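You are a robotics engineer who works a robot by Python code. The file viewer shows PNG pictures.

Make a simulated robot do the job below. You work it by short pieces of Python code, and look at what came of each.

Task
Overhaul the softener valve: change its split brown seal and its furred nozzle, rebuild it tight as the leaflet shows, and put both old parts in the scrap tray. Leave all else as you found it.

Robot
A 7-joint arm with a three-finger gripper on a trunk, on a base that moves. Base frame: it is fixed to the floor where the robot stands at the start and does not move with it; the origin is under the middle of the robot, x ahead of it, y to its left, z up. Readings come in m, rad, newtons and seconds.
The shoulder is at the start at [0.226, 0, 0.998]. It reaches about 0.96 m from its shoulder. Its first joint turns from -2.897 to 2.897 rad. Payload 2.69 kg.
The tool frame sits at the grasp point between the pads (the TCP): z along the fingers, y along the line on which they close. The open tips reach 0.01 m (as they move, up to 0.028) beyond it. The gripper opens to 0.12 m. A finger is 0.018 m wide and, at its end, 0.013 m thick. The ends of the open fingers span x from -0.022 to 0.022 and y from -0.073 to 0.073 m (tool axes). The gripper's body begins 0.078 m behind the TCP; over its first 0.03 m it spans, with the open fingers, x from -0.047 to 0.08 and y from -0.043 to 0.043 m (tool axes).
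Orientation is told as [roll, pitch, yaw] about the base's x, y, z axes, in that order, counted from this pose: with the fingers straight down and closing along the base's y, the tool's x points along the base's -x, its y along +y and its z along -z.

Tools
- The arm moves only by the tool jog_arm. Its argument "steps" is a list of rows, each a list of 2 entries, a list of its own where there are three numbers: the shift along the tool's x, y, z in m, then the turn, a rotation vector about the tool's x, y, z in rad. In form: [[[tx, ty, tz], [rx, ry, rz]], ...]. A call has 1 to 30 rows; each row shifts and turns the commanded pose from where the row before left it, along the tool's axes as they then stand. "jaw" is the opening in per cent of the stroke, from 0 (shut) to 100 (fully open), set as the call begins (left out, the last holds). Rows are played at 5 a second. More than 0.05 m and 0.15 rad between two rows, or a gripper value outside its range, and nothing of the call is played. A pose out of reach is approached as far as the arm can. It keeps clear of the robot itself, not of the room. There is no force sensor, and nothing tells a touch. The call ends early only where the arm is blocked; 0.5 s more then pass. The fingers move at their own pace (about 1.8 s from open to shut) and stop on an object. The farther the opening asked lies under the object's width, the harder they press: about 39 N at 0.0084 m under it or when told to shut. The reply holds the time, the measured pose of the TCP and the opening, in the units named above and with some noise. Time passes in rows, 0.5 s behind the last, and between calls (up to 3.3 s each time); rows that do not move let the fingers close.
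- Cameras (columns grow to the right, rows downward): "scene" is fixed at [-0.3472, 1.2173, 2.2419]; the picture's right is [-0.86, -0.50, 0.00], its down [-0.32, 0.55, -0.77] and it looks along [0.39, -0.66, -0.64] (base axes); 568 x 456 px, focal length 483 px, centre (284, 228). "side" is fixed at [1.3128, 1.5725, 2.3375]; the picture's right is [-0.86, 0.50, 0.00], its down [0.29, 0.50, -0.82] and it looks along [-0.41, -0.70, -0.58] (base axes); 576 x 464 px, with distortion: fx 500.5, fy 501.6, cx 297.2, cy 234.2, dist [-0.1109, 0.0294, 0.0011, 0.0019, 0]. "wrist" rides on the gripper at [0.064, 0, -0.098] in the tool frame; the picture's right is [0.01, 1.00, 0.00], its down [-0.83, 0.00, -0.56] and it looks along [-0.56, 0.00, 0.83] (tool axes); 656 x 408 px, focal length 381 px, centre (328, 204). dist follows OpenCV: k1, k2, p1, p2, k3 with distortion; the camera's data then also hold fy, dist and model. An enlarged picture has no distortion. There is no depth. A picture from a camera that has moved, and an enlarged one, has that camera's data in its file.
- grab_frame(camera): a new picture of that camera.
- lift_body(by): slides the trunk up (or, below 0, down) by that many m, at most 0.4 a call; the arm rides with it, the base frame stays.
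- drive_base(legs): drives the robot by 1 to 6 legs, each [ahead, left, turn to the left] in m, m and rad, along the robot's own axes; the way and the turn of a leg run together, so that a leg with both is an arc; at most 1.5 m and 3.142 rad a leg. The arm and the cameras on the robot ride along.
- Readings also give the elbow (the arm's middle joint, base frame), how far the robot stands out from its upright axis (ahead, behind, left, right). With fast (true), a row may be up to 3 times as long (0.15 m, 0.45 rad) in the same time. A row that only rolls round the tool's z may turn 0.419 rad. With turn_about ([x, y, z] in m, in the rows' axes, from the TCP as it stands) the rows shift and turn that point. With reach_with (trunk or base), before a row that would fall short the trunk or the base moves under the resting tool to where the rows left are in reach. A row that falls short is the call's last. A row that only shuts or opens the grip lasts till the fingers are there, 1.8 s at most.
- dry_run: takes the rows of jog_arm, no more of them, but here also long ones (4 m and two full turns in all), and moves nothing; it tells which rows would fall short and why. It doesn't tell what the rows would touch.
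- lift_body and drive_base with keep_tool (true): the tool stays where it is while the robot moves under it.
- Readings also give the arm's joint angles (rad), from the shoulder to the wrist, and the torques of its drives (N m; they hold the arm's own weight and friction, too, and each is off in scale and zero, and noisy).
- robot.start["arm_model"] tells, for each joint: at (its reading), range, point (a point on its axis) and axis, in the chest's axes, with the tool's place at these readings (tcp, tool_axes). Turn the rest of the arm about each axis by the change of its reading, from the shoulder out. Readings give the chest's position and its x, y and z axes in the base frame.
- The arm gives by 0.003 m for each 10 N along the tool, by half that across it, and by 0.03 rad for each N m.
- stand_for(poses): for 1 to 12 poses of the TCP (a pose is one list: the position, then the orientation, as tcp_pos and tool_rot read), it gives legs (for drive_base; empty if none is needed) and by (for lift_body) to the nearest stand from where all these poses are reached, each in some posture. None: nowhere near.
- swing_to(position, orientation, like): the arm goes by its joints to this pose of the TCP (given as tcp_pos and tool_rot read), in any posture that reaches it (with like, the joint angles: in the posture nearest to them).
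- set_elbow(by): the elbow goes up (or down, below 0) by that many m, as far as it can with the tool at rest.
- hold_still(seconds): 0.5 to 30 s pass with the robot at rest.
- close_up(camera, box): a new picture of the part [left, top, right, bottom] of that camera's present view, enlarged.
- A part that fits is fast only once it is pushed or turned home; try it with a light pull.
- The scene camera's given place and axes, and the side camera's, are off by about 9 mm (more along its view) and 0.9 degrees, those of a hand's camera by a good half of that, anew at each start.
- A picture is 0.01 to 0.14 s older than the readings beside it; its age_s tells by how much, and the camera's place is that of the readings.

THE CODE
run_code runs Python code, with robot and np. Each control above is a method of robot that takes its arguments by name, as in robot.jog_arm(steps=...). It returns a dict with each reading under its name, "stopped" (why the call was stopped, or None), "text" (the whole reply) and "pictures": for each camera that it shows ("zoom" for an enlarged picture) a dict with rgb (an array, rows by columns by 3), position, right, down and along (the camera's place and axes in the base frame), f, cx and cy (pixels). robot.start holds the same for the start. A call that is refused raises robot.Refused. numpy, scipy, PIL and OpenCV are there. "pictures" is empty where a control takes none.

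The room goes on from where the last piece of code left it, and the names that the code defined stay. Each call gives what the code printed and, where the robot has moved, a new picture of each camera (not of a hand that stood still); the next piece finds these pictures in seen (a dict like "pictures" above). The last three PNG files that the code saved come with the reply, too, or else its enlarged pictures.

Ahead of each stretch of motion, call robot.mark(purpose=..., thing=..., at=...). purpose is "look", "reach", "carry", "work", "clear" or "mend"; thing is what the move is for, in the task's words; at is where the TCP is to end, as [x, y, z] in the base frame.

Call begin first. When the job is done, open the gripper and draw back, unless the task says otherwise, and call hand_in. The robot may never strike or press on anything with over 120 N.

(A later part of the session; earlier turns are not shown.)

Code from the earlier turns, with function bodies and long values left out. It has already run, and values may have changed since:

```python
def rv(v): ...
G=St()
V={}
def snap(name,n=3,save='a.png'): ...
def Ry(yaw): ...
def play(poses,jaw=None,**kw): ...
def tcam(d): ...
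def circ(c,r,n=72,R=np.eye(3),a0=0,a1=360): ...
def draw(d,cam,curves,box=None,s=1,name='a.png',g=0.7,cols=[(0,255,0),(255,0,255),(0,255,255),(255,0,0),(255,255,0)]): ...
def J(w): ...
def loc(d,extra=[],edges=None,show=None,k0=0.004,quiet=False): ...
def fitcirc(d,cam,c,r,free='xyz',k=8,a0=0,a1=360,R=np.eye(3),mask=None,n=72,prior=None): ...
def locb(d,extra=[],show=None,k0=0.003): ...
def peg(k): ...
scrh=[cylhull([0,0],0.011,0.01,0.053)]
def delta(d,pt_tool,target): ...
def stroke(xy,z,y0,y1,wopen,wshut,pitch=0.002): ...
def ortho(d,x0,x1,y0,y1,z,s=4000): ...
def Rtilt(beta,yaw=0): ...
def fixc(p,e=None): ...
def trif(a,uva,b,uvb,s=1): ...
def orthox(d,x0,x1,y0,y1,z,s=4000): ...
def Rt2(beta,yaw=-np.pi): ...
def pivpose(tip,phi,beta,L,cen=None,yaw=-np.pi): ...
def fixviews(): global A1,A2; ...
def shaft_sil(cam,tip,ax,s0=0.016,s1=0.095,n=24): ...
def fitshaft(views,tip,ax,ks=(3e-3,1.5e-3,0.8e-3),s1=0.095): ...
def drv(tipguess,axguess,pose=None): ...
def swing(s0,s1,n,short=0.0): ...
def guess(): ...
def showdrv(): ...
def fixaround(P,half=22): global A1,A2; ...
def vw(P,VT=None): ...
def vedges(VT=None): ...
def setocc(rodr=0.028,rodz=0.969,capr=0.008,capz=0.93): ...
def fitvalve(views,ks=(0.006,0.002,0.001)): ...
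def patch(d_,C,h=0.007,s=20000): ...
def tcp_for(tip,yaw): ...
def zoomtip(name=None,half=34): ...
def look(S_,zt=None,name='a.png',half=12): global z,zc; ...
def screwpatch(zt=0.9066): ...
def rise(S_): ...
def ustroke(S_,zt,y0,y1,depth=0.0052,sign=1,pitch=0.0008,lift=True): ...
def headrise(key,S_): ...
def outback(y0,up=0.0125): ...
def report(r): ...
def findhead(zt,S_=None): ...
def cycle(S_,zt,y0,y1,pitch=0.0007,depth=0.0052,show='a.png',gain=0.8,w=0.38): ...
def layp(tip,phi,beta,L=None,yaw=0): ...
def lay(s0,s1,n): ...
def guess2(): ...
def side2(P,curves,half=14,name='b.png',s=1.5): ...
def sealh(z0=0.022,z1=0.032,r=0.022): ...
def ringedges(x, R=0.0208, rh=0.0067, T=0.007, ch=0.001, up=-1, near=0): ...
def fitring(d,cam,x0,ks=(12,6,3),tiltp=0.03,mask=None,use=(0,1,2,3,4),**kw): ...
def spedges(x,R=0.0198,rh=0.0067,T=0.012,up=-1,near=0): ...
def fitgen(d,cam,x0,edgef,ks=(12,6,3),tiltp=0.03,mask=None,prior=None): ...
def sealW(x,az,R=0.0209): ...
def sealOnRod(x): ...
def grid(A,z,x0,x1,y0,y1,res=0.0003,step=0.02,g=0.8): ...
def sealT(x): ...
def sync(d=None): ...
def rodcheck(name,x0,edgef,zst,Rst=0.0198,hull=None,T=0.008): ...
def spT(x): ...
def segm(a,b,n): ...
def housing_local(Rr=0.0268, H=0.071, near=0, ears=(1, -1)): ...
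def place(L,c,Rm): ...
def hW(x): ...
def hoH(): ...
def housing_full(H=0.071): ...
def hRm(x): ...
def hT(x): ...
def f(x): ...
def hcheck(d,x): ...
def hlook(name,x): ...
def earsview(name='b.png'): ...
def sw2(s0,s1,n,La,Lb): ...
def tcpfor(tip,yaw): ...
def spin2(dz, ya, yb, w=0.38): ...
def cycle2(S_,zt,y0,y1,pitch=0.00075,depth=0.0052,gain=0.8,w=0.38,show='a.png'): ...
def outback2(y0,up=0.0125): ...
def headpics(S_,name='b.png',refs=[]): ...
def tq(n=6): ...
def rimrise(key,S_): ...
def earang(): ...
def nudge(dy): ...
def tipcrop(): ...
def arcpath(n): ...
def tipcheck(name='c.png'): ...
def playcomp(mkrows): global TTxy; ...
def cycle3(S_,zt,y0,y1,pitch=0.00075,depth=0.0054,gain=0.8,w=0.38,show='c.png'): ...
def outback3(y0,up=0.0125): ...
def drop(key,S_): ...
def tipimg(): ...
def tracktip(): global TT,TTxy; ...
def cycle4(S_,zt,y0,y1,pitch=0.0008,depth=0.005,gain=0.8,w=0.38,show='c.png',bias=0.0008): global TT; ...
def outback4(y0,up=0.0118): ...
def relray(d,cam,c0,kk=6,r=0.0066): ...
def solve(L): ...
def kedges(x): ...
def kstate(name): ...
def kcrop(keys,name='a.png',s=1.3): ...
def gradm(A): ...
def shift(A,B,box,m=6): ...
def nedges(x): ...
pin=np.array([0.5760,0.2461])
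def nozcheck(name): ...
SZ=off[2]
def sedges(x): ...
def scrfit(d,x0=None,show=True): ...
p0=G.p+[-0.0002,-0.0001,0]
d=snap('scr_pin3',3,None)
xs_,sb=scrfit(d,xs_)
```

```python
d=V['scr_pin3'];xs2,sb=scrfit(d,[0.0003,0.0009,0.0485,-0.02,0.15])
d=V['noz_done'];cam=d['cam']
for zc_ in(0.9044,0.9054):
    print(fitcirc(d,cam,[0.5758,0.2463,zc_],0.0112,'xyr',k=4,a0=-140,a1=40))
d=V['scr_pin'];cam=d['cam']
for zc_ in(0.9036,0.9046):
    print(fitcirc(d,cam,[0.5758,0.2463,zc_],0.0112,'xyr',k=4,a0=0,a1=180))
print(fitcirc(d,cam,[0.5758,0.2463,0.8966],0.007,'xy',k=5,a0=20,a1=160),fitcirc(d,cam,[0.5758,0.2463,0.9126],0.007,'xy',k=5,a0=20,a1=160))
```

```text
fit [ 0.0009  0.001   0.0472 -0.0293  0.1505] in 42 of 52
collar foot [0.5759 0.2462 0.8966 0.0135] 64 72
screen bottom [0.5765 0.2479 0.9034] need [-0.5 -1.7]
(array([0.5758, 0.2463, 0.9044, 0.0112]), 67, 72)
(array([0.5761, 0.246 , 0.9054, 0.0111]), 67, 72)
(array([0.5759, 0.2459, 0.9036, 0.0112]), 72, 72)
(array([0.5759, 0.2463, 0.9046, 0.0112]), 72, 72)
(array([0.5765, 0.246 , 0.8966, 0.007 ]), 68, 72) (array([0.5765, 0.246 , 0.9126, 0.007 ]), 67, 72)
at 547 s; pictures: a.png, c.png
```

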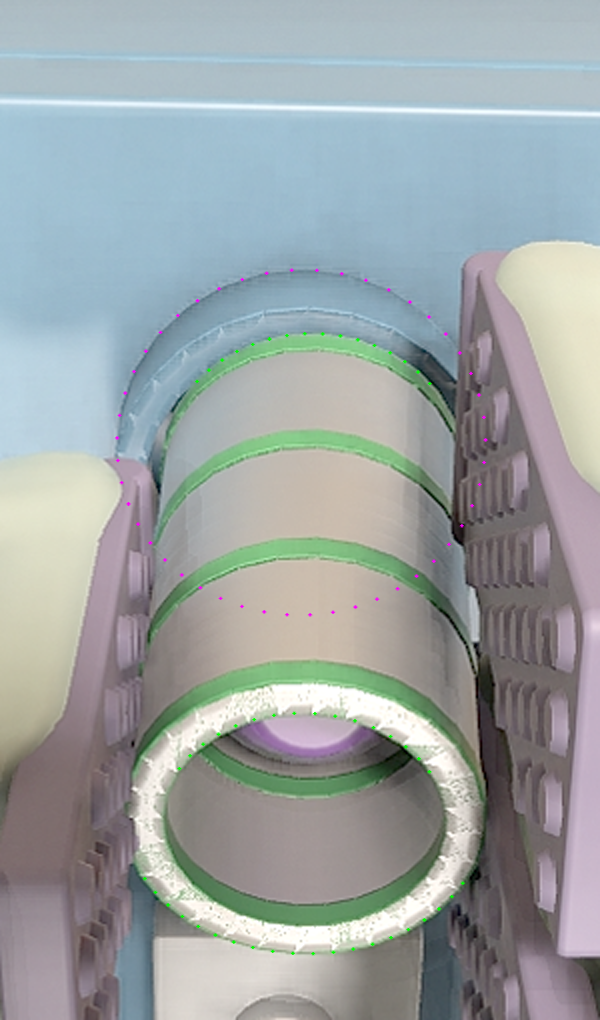

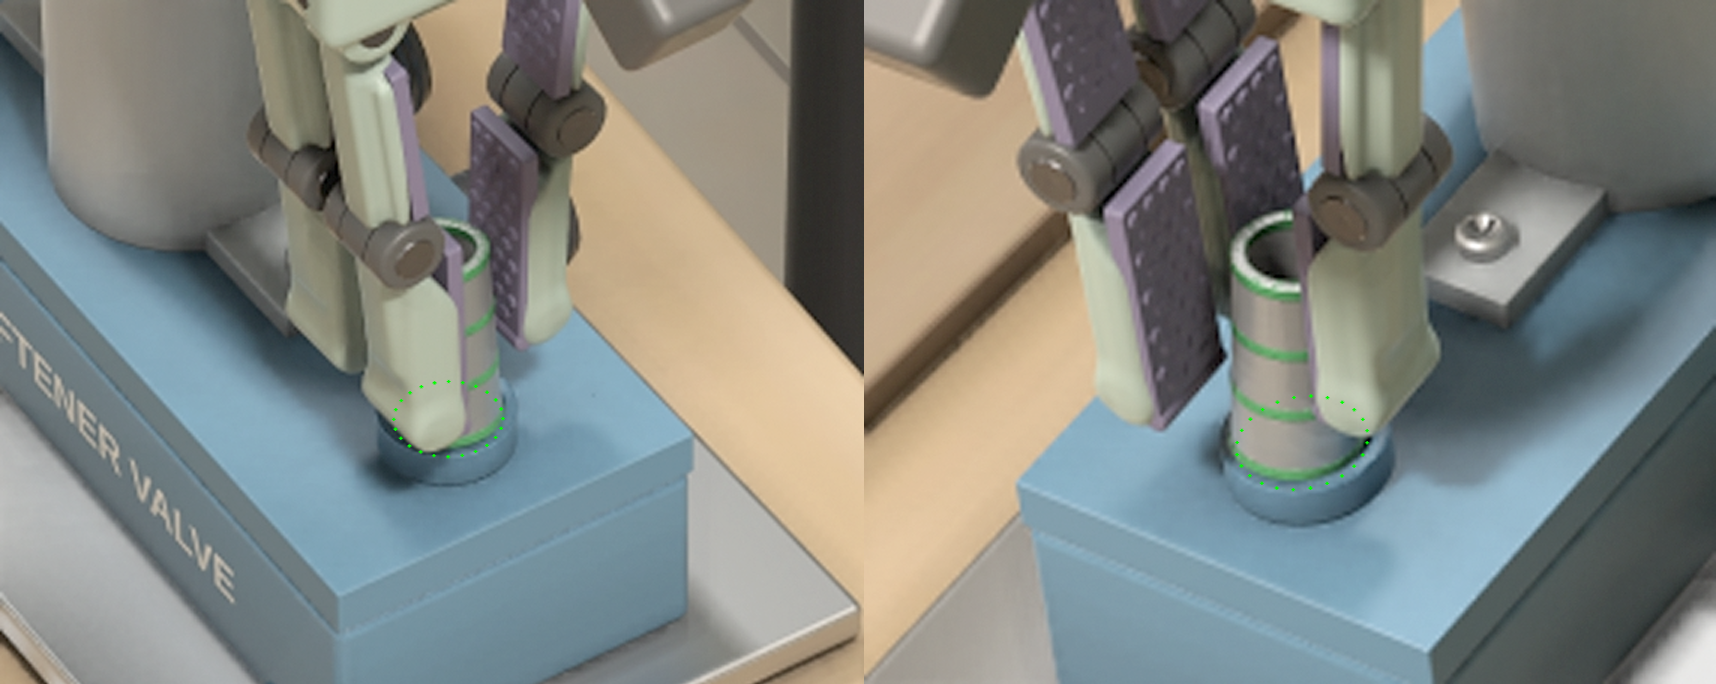

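```python
robot.mark(purpose='mend',thing='screen: caught on the collar rim, stand it upright and centre it',at=[*pin,0.944])
col=np.array([0.5759,0.2462]);errU=np.array([-0.0012,-0.0005,-0.0013])
Rv=Ry(G.yaw);tb=xs2[:3].copy();ps_=[]
for s,bz,dxy in((0.35,0.9042,[0.0004,0.0012]),(0.7,0.9055,[0.0002,0.0005]),(1,0.9058,[0,0])):
    R=Rv@rv([0.02*s,-0.15*s,0]);ps_.append((np.array([*(col+dxy),bz])-R@tb-errU,R))
r=play(ps_)
d=snap('scr_pin4',3,None);loc(d,scrh,k0=0.002);xs_,sb=scrfit(d,xs2)
print('axis',d['tp'][1]@rv([xs_[3],xs_[4],0])[:,2])
```

```text
t 548.0 tcp [0.5745, 0.2525, 0.9549] w 0.0194 err [-2.1 -0.3  1. ] [ 2 -4  3] q6,7 [1.698, 0.393] tq [11.69, 6.61, -2.97, -0.05, 0.04, -0.04] 
loc [0.5745 0.2523 0.954 ] -read [ 0.  -0.2 -0.9] -cmd [-2.1 -0.5  0.1] tilt [  -6.1 -148.9] n 78 in 77
fit [ 0.001   0.0007  0.0473 -0.0195  0.1573] in 51 of 52
collar foot [0.5759 0.2462 0.8966 0.0135] 66 72
screen bottom [0.5749 0.2463 0.9071] need [ 1.  -0.1]
axis [ 0.0014  0.0089 -1.    ]
at 548 s; pictures: scene, wrist, side, a.png, c.png
```

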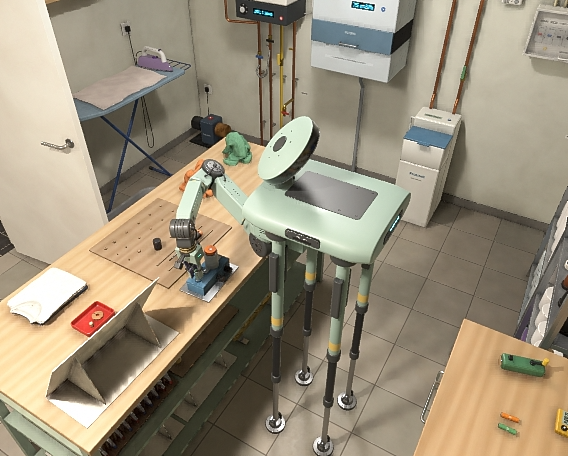

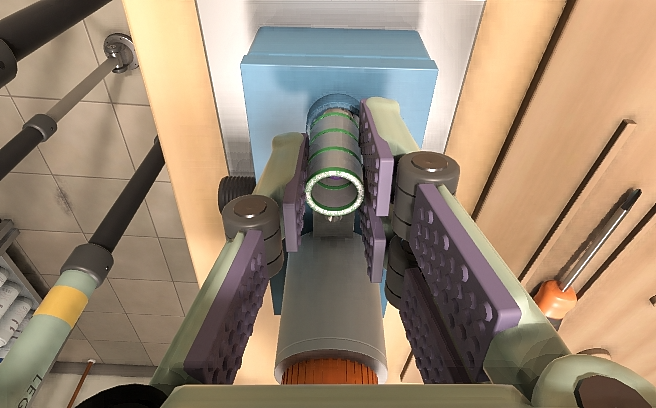

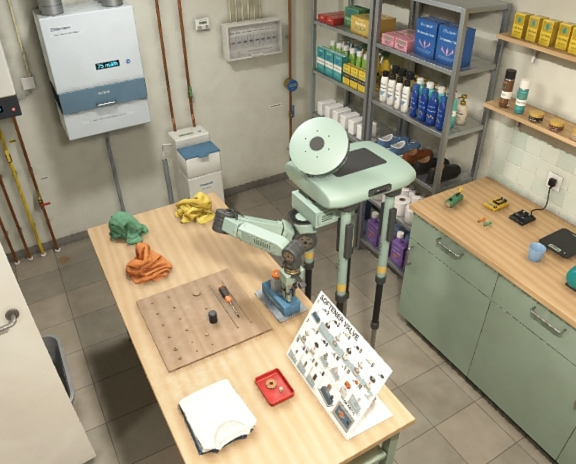

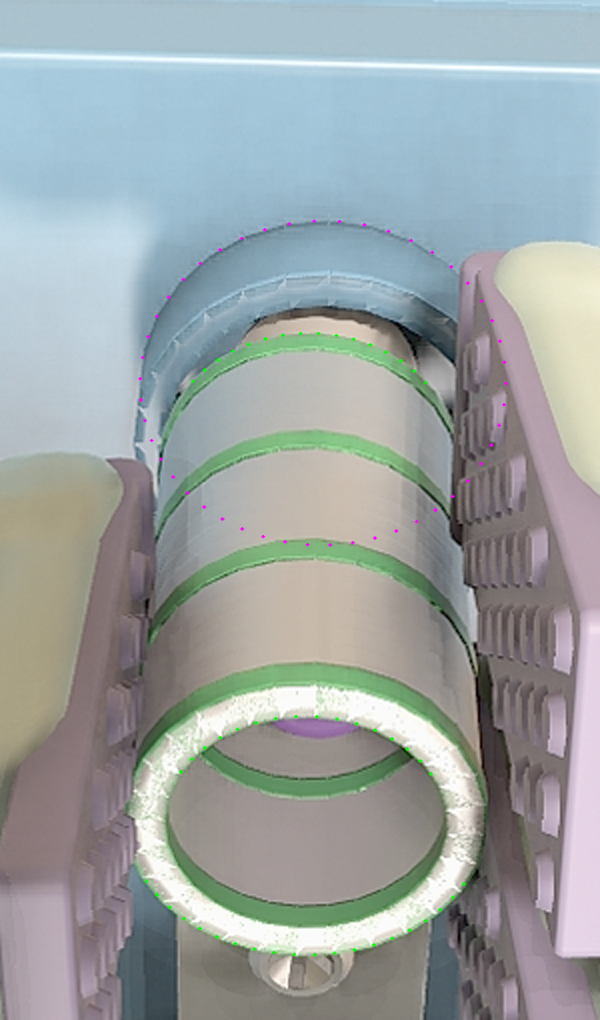

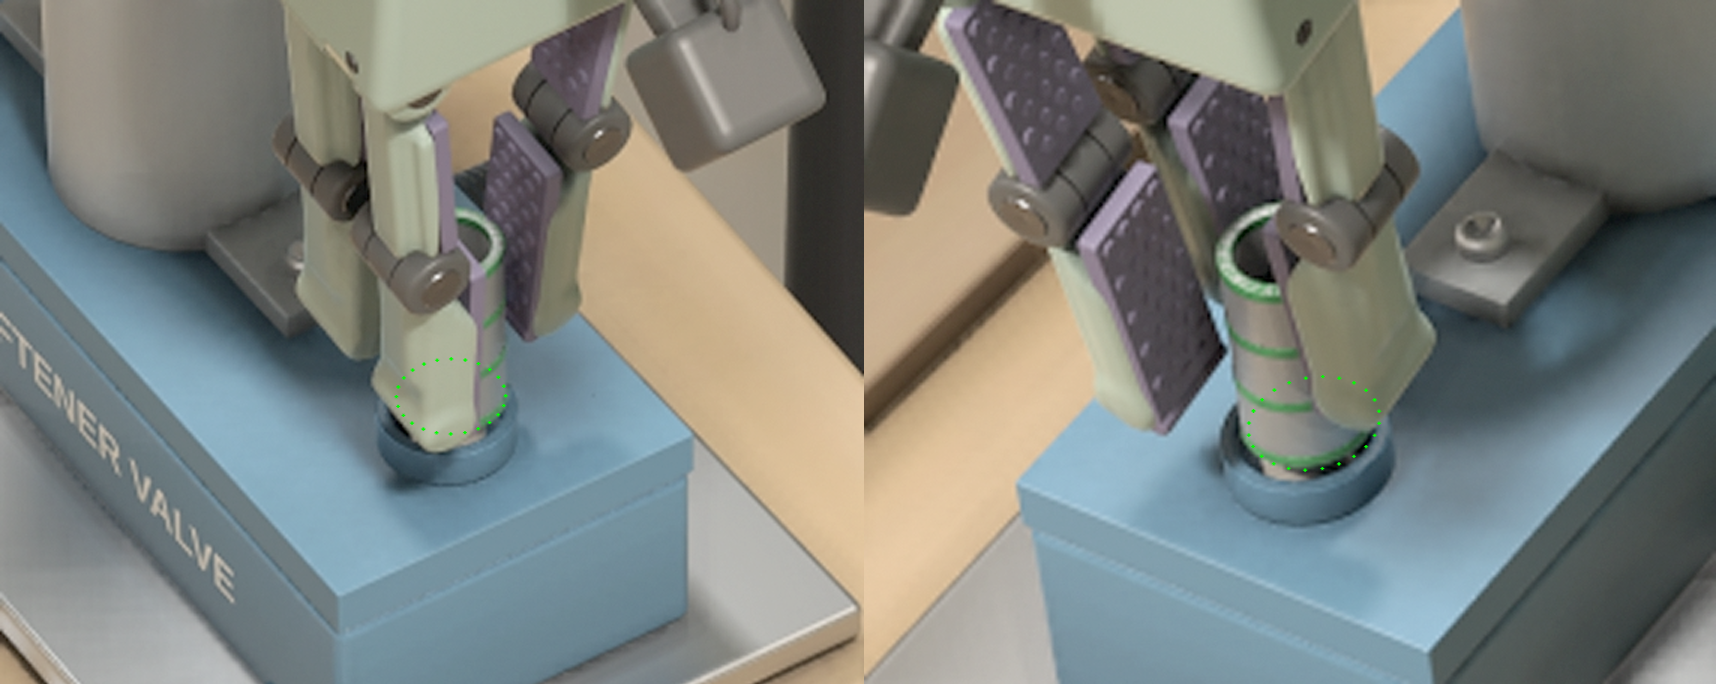

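```python
p0=G.p+[0.0008,-0.0001,0]
r=play([(p0+[0,0,-dz],G.R) for dz in(0.001,0.0025,0.004)])
d=snap('scr_pin5',3,None);loc(d,scrh,k0=0.002);xs_,sb=scrfit(d,xs_)
print('axis',d['tp'][1]@rv([xs_[3],xs_[4],0])[:,2])
```

```text
t 548.7 tcp [0.5756, 0.2529, 0.9525] w 0.0194 err [-1.8  0.2  2.6] [ 4 -4  3] q6,7 [1.693, 0.391] tq [11.81, 5.34, -2.67, -0.21, -0.25, 0.0] 
loc [0.5757 0.2529 0.9508] -read [ 0.1  0.  -1.7] -cmd [-1.7  0.2  0.9] tilt [  -6.1 -147.1] n 76 in 75
fit [ 0.001   0.0007  0.0472 -0.0188  0.158 ] in 43 of 52
collar foot [0.5759 0.2461 0.8966 0.0135] 65 71
screen bottom [0.5761 0.247  0.904 ] need [-0.2 -0.9]
axis [ 0.0006  0.0113 -0.9999]
at 549 s; pictures: scene, wrist, side, a.png, c.png
```

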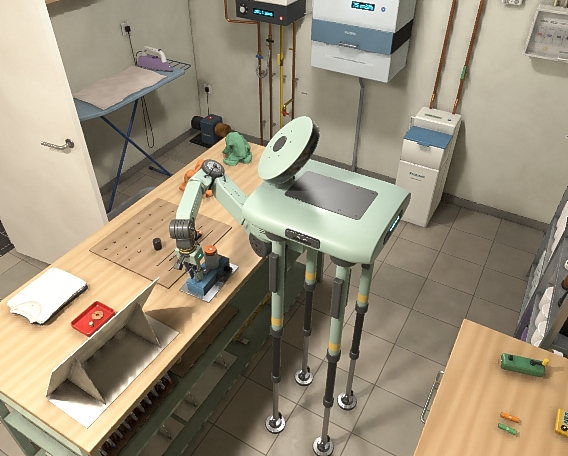

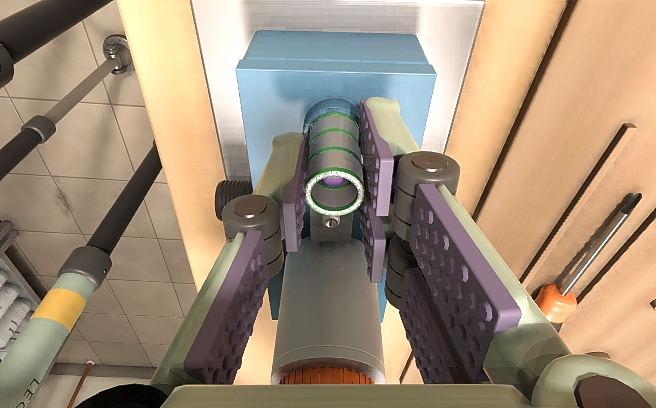

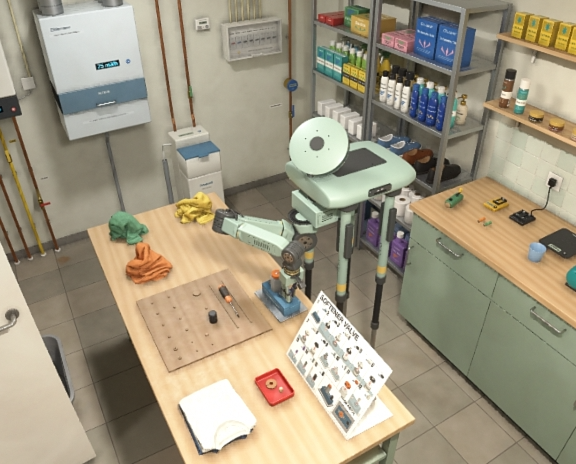

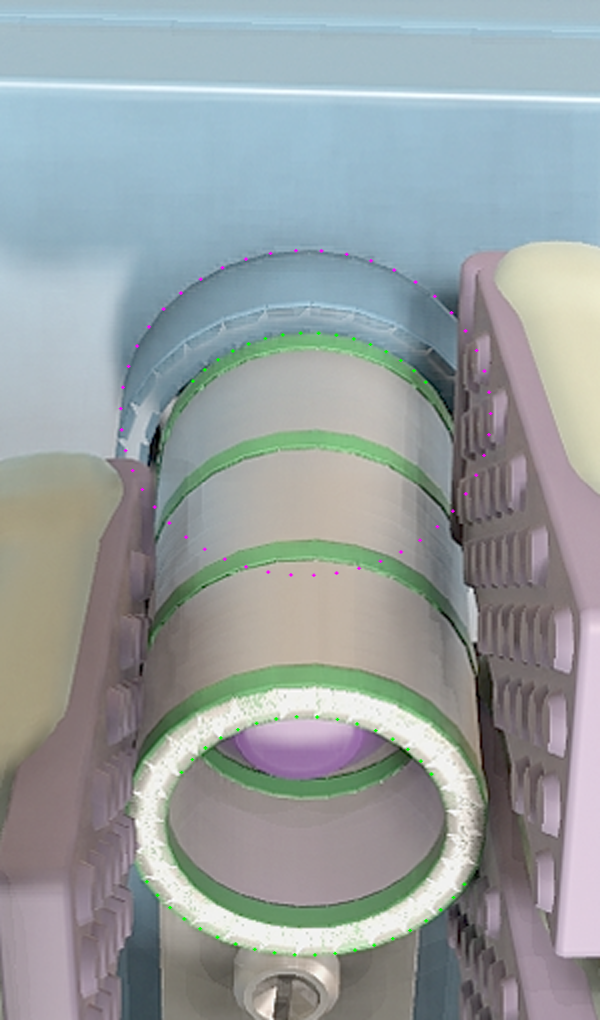

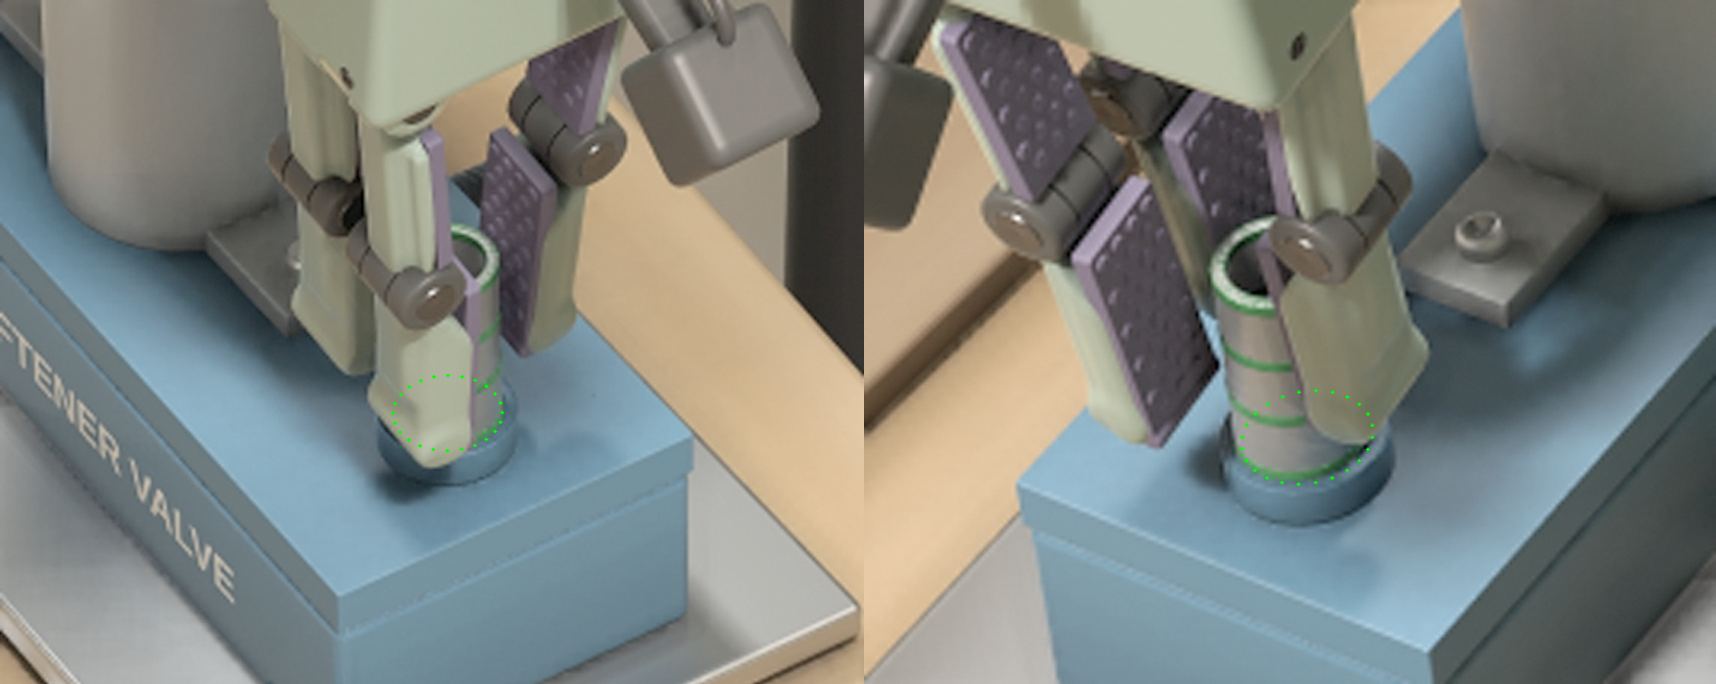

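```python
r=play([(G.p+[-0.0001,-0.0008,0],G.R),(G.p+[-0.0002,-0.0014,-0.0003],G.R)])
d=snap('scr_pin6',3,None);loc(d,scrh,k0=0.002);xs_,sb=scrfit(d,xs_)
print('axis',d['tp'][1]@rv([xs_[3],xs_[4],0])[:,2])
```

```text
t 549.2 tcp [0.5755, 0.2529, 0.9525] w 0.0194 err [-1.7  1.6  2.9] [ 2 -4  3] q6,7 [1.693, 0.391] tq [12.16, 5.76, -2.81, -0.03, -0.21, -0.05] 
loc [0.5757 0.253  0.9508] -read [ 0.2  0.1 -1.7] -cmd [-1.5  1.7  1.2] tilt [  -5.9 -148.2] n 76 in 74
fit [ 0.0011  0.0007  0.0471 -0.0189  0.1576] in 41 of 52
collar foot [0.5759 0.2461 0.8966 0.0135] 65 71
screen bottom [0.5761 0.2471 0.904 ] need [-0.2 -0.9]
axis [ 0.001   0.0098 -1.    ]
at 549 s; pictures: scene, wrist, side, a.png, c.png
```

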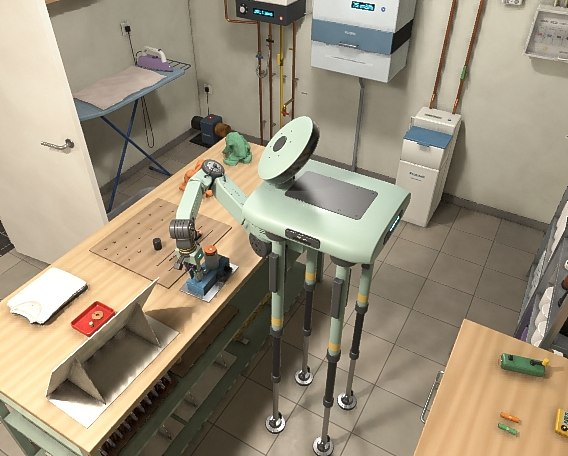

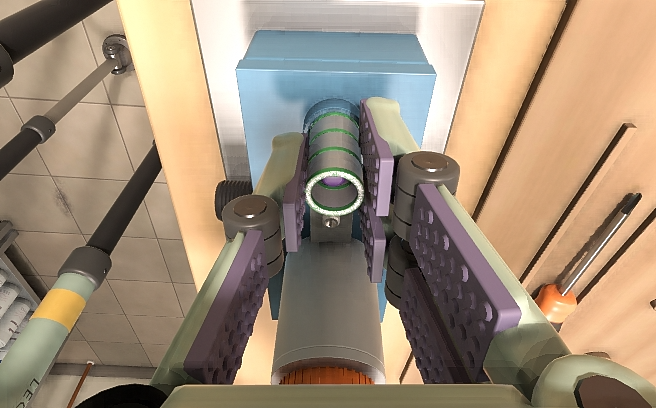

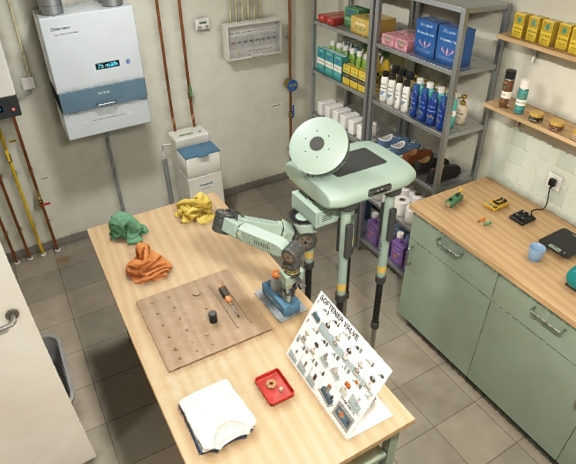

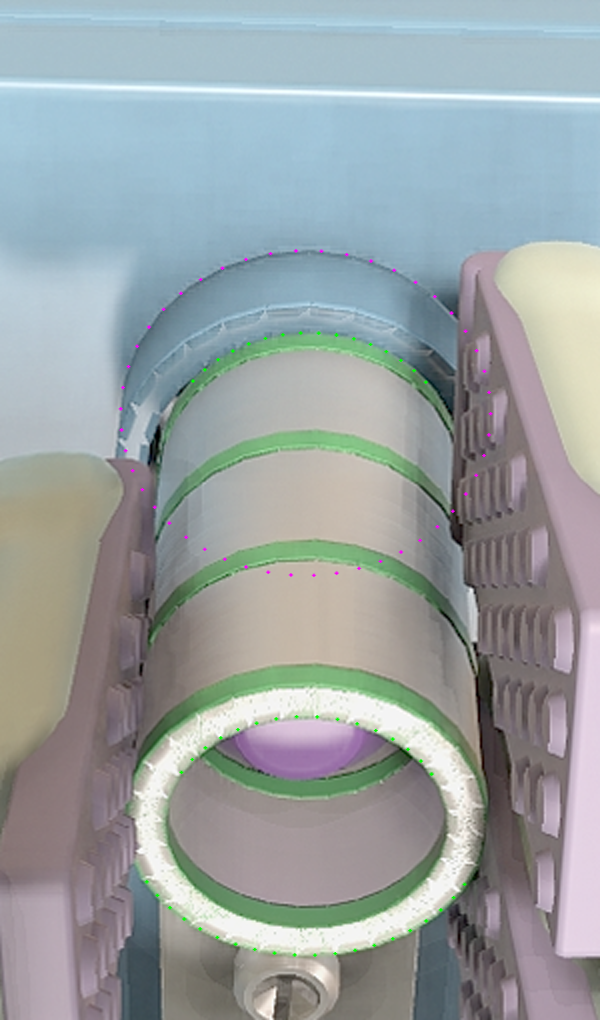

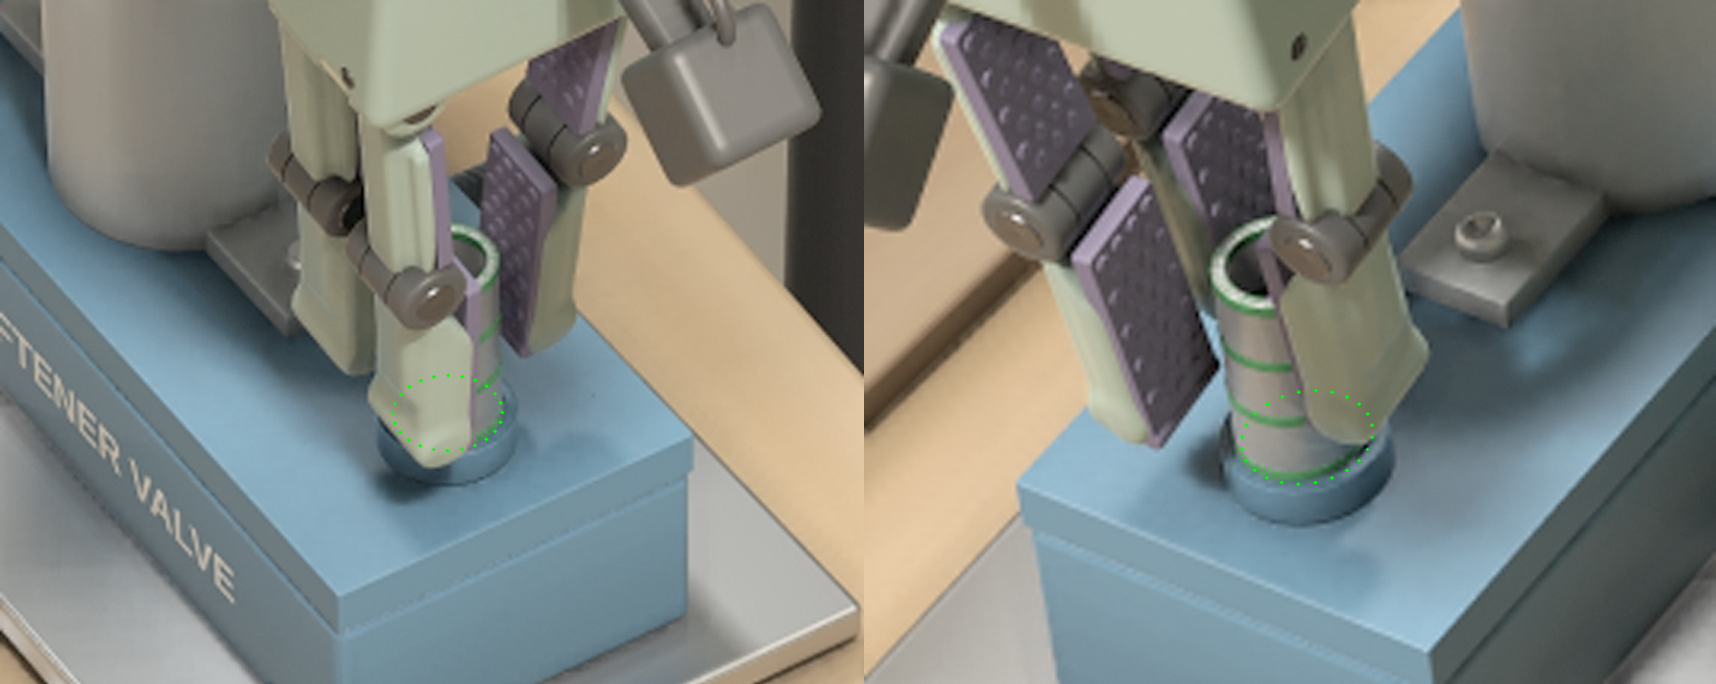

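```python
r=play([(G.p+[0,-0.001,0.0003],G.R)])
d=snap('scr_pin7',3,None);loc(d,scrh,k0=0.002);xs_,sb=scrfit(d,xs_)
print('axis',d['tp'][1]@rv([xs_[3],xs_[4],0])[:,2])
```

```text
t 549.9 tcp [0.5754, 0.2519, 0.9516] w 0.0194 err [-1.8  1.6  1.7] [ 4 -2  2] q6,7 [1.691, 0.389] tq [12.01, 5.72, -2.68, -0.07, 0.24, -0.12] 
loc [0.5762 0.2519 0.9502] -read [ 0.8 -0.  -1.4] -cmd [-1.   1.6  0.3] tilt [  -8.1 -146.8] n 76 in 75
fit [ 0.003   0.0006  0.0425 -0.0149  0.1228] in 36 of 52
collar foot [0.5759 0.2461 0.8966 0.0135] 68 71
screen bottom [0.5761 0.2487 0.9077] need [-0.2 -2.5]
axis [-0.0025 -0.0237 -0.9997]
at 550 s; pictures: scene, wrist, side, a.png, c.png
```

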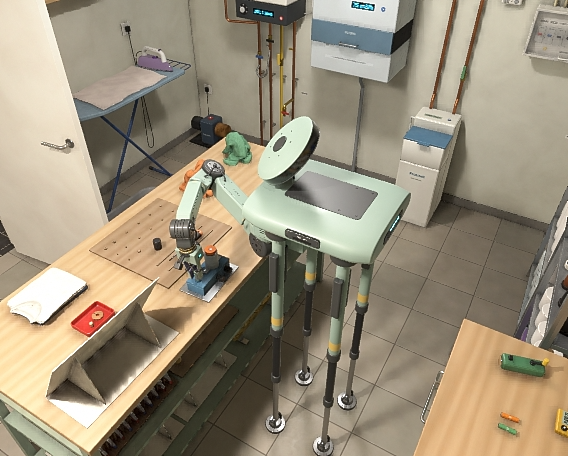

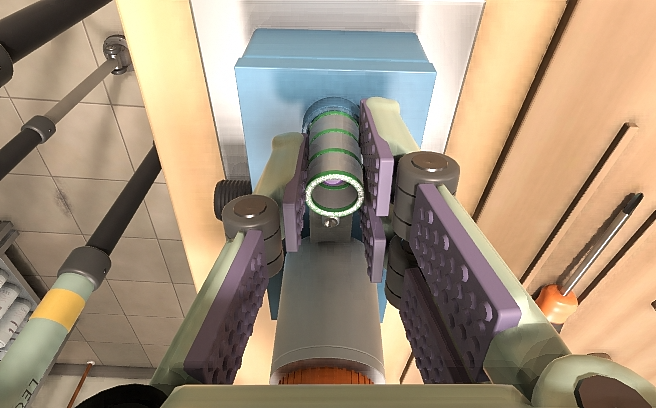

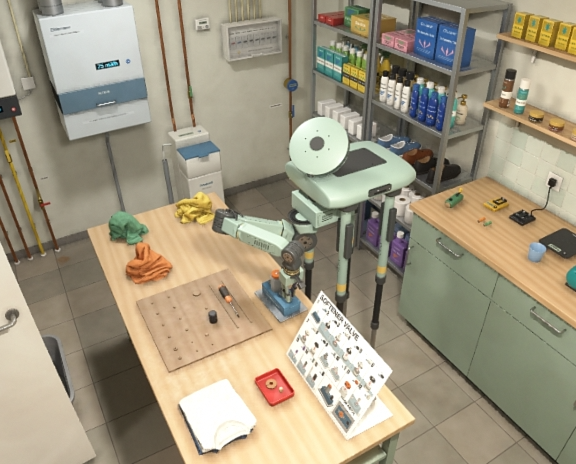

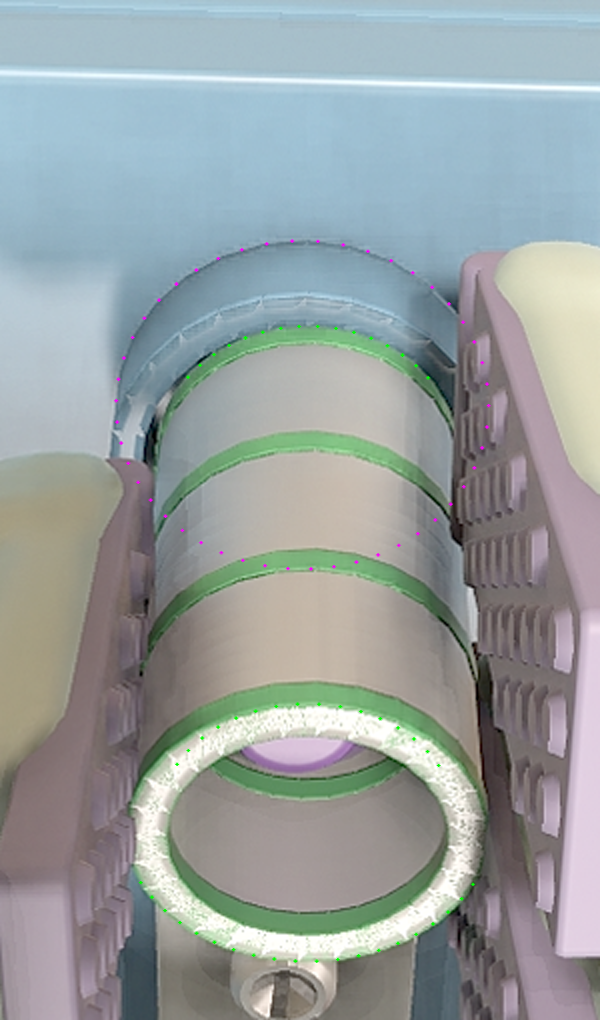

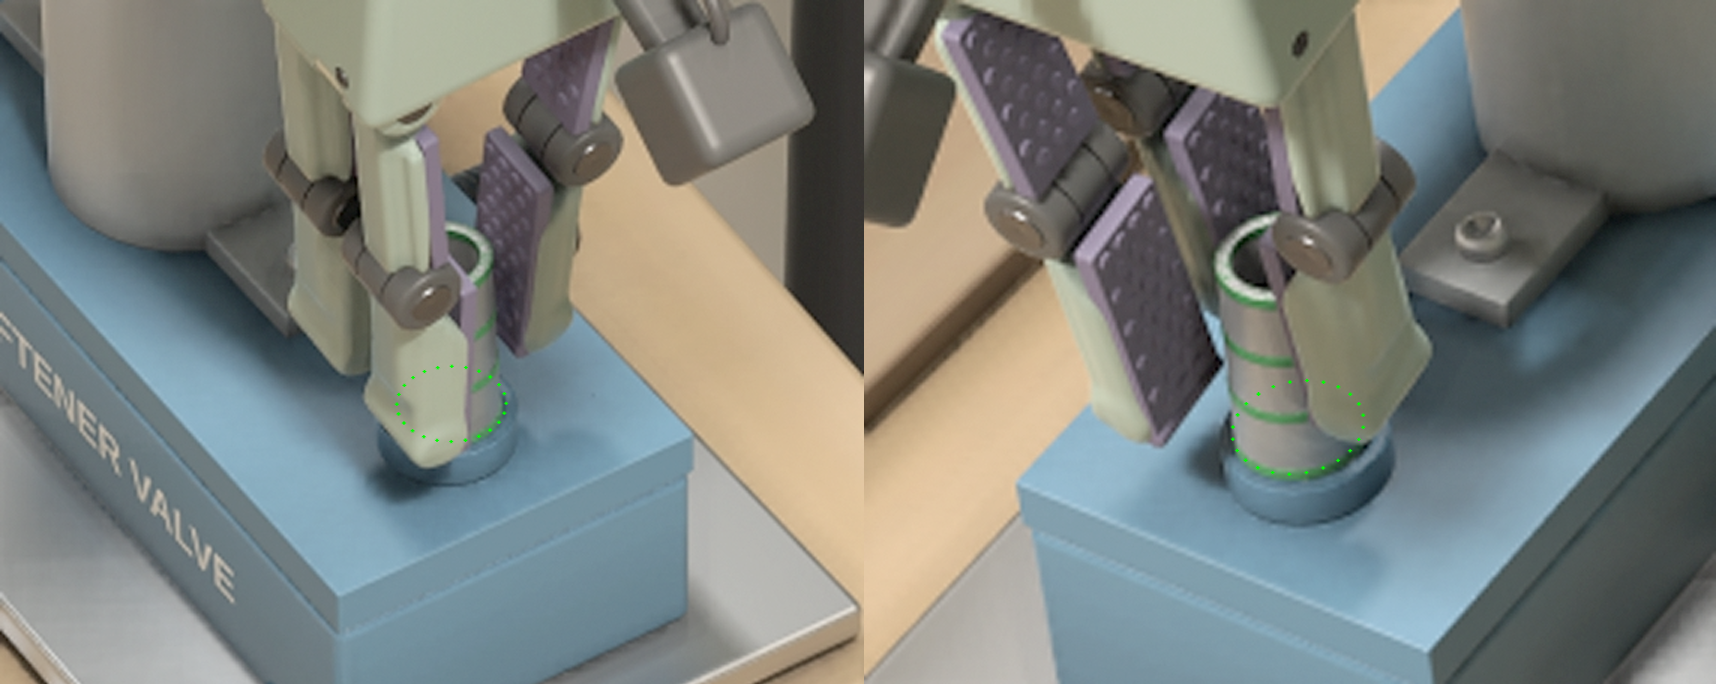

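```python
d=V['scr_pin7'];xs_,sb=scrfit(d,[0.0019,0.0006,0.0462,-0.018,0.2]);ax_=d['tp'][1]@rv([xs_[3],xs_[4],0])[:,2];print('axis',ax_)
tb=xs_[:3].copy();foot=G.p+G.R@tb
R=rv([-ax_[1],0,0])@G.R;print('new axis',(rv([-ax_[1],0,0])@ax_))
need=np.r_[np.clip(col-sb[:2],-0.0015,0.0015),0]
r=play([(G.p+[0,0,0.002],G.R),(foot+need+[0,0,0.0022]-R@tb,R)])
d=snap('scr_pin8',3,None);loc(d,scrh,k0=0.002);xs_,sb=scrfit(d,xs_)
print('axis',d['tp'][1]@rv([xs_[3],xs_[4],0])[:,2])
```

```text
fit [ 0.0018  0.0006  0.047  -0.0136  0.2045] in 40 of 52
collar foot [0.5759 0.2461 0.8966 0.0135] 68 71
screen bottom [0.5763 0.2469 0.9035] need [-0.3 -0.7]
axis [-0.0098  0.0576 -0.9983]
new axis [-0.0098  0.     -1.    ]
t 550.6 tcp [0.5756, 0.2547, 0.9515] w 0.0194 err [-1.2  2.4 -0.2] [2 2 3] q6,7 [1.719, 0.394] tq [12.69, 7.04, -2.98, 0.04, 0.17, 0.0] 
loc [0.5751 0.2544 0.9514] -read [-0.5 -0.3 -0.1] -cmd [-1.7  2.1 -0.4] tilt [ -10.8 -206. ] n 76 in 75
fit [ 0.0018  0.0006  0.0471 -0.0133  0.2089] in 49 of 52
collar foot [0.576  0.2461 0.8966 0.0135] 61 72
screen bottom [0.5751 0.2466 0.9049] need [ 0.9 -0.5]
axis [-0.0134  0.0018 -0.9999]
at 551 s; pictures: scene, wrist, side, a.png, c.png
```

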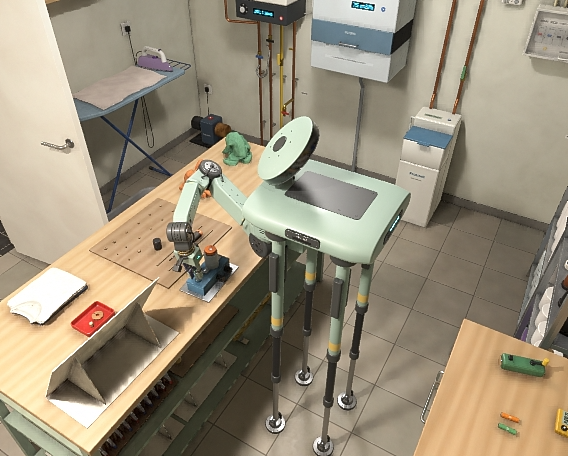

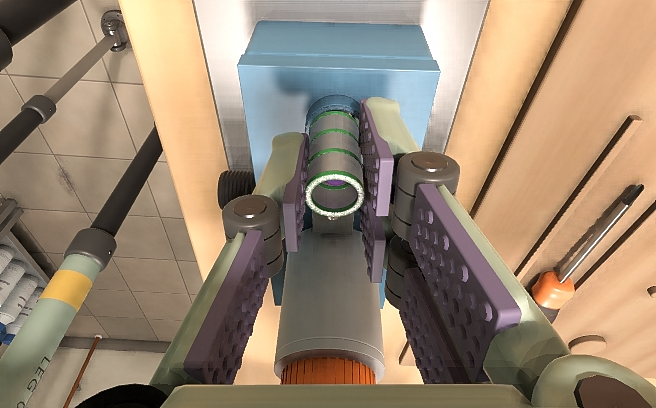

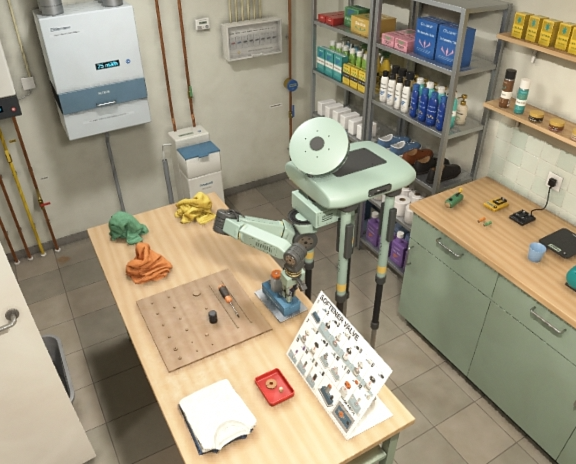

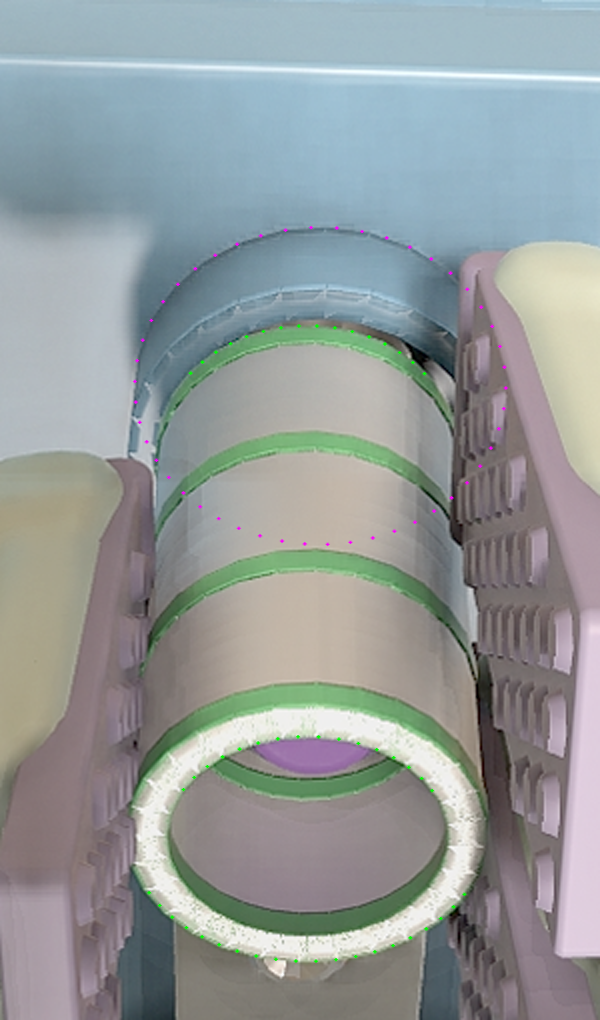

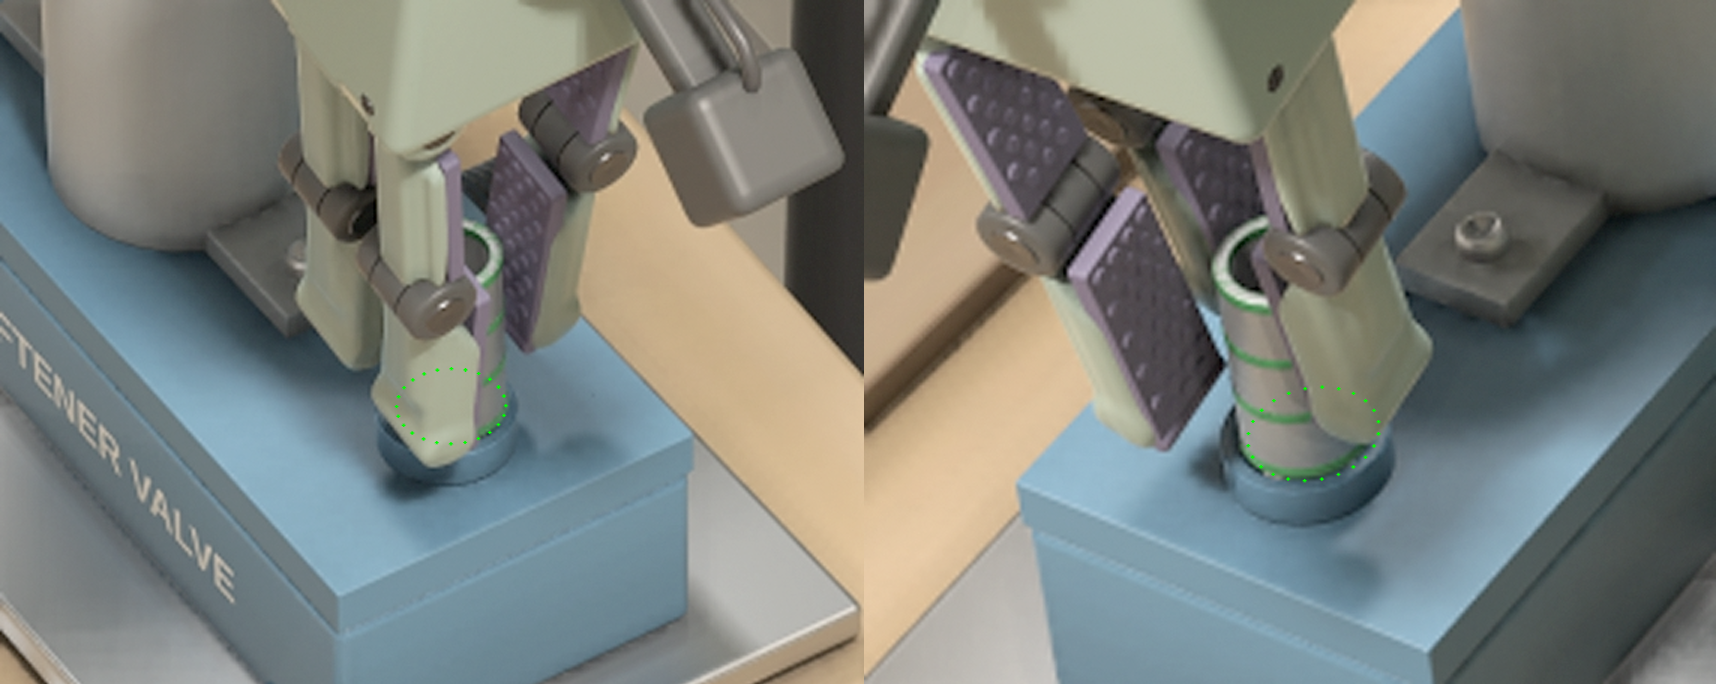

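```python
p0=G.p+[0.0006,-0.0007,0]
r=play([(p0,G.R),(p0+[0,0,-0.0008],G.R),(p0+[0,0,-0.002],G.R)])
d=snap('scr_pin9',3,None);loc(d,scrh,k0=0.002);xs_,sb=scrfit(d,xs_)
print('axis',d['tp'][1]@rv([xs_[3],xs_[4],0])[:,2])
```

```text
t 551.3 tcp [0.5769, 0.2511, 0.9509] w 0.0194 err [-0.5 -0.5  1.2] [ 4 -4  3] q6,7 [1.721, 0.391] tq [12.05, 5.52, -1.91, 0.38, -0.2, 0.02] 
loc [0.5769 0.2522 0.9505] -read [ 0.   1.1 -0.4] -cmd [-0.5  0.5  0.8] tilt [  -5.8 -203. ] n 78 in 76
fit [ 0.002   0.0007  0.0469 -0.0145  0.2089] in 50 of 52
collar foot [0.5759 0.2461 0.8966 0.0135] 63 72
screen bottom [0.5772 0.2446 0.9042] need [-1.3  1.5]
axis [-0.0069  0.0049 -1.    ]
at 551 s; pictures: scene, wrist, side, a.png, c.png
```

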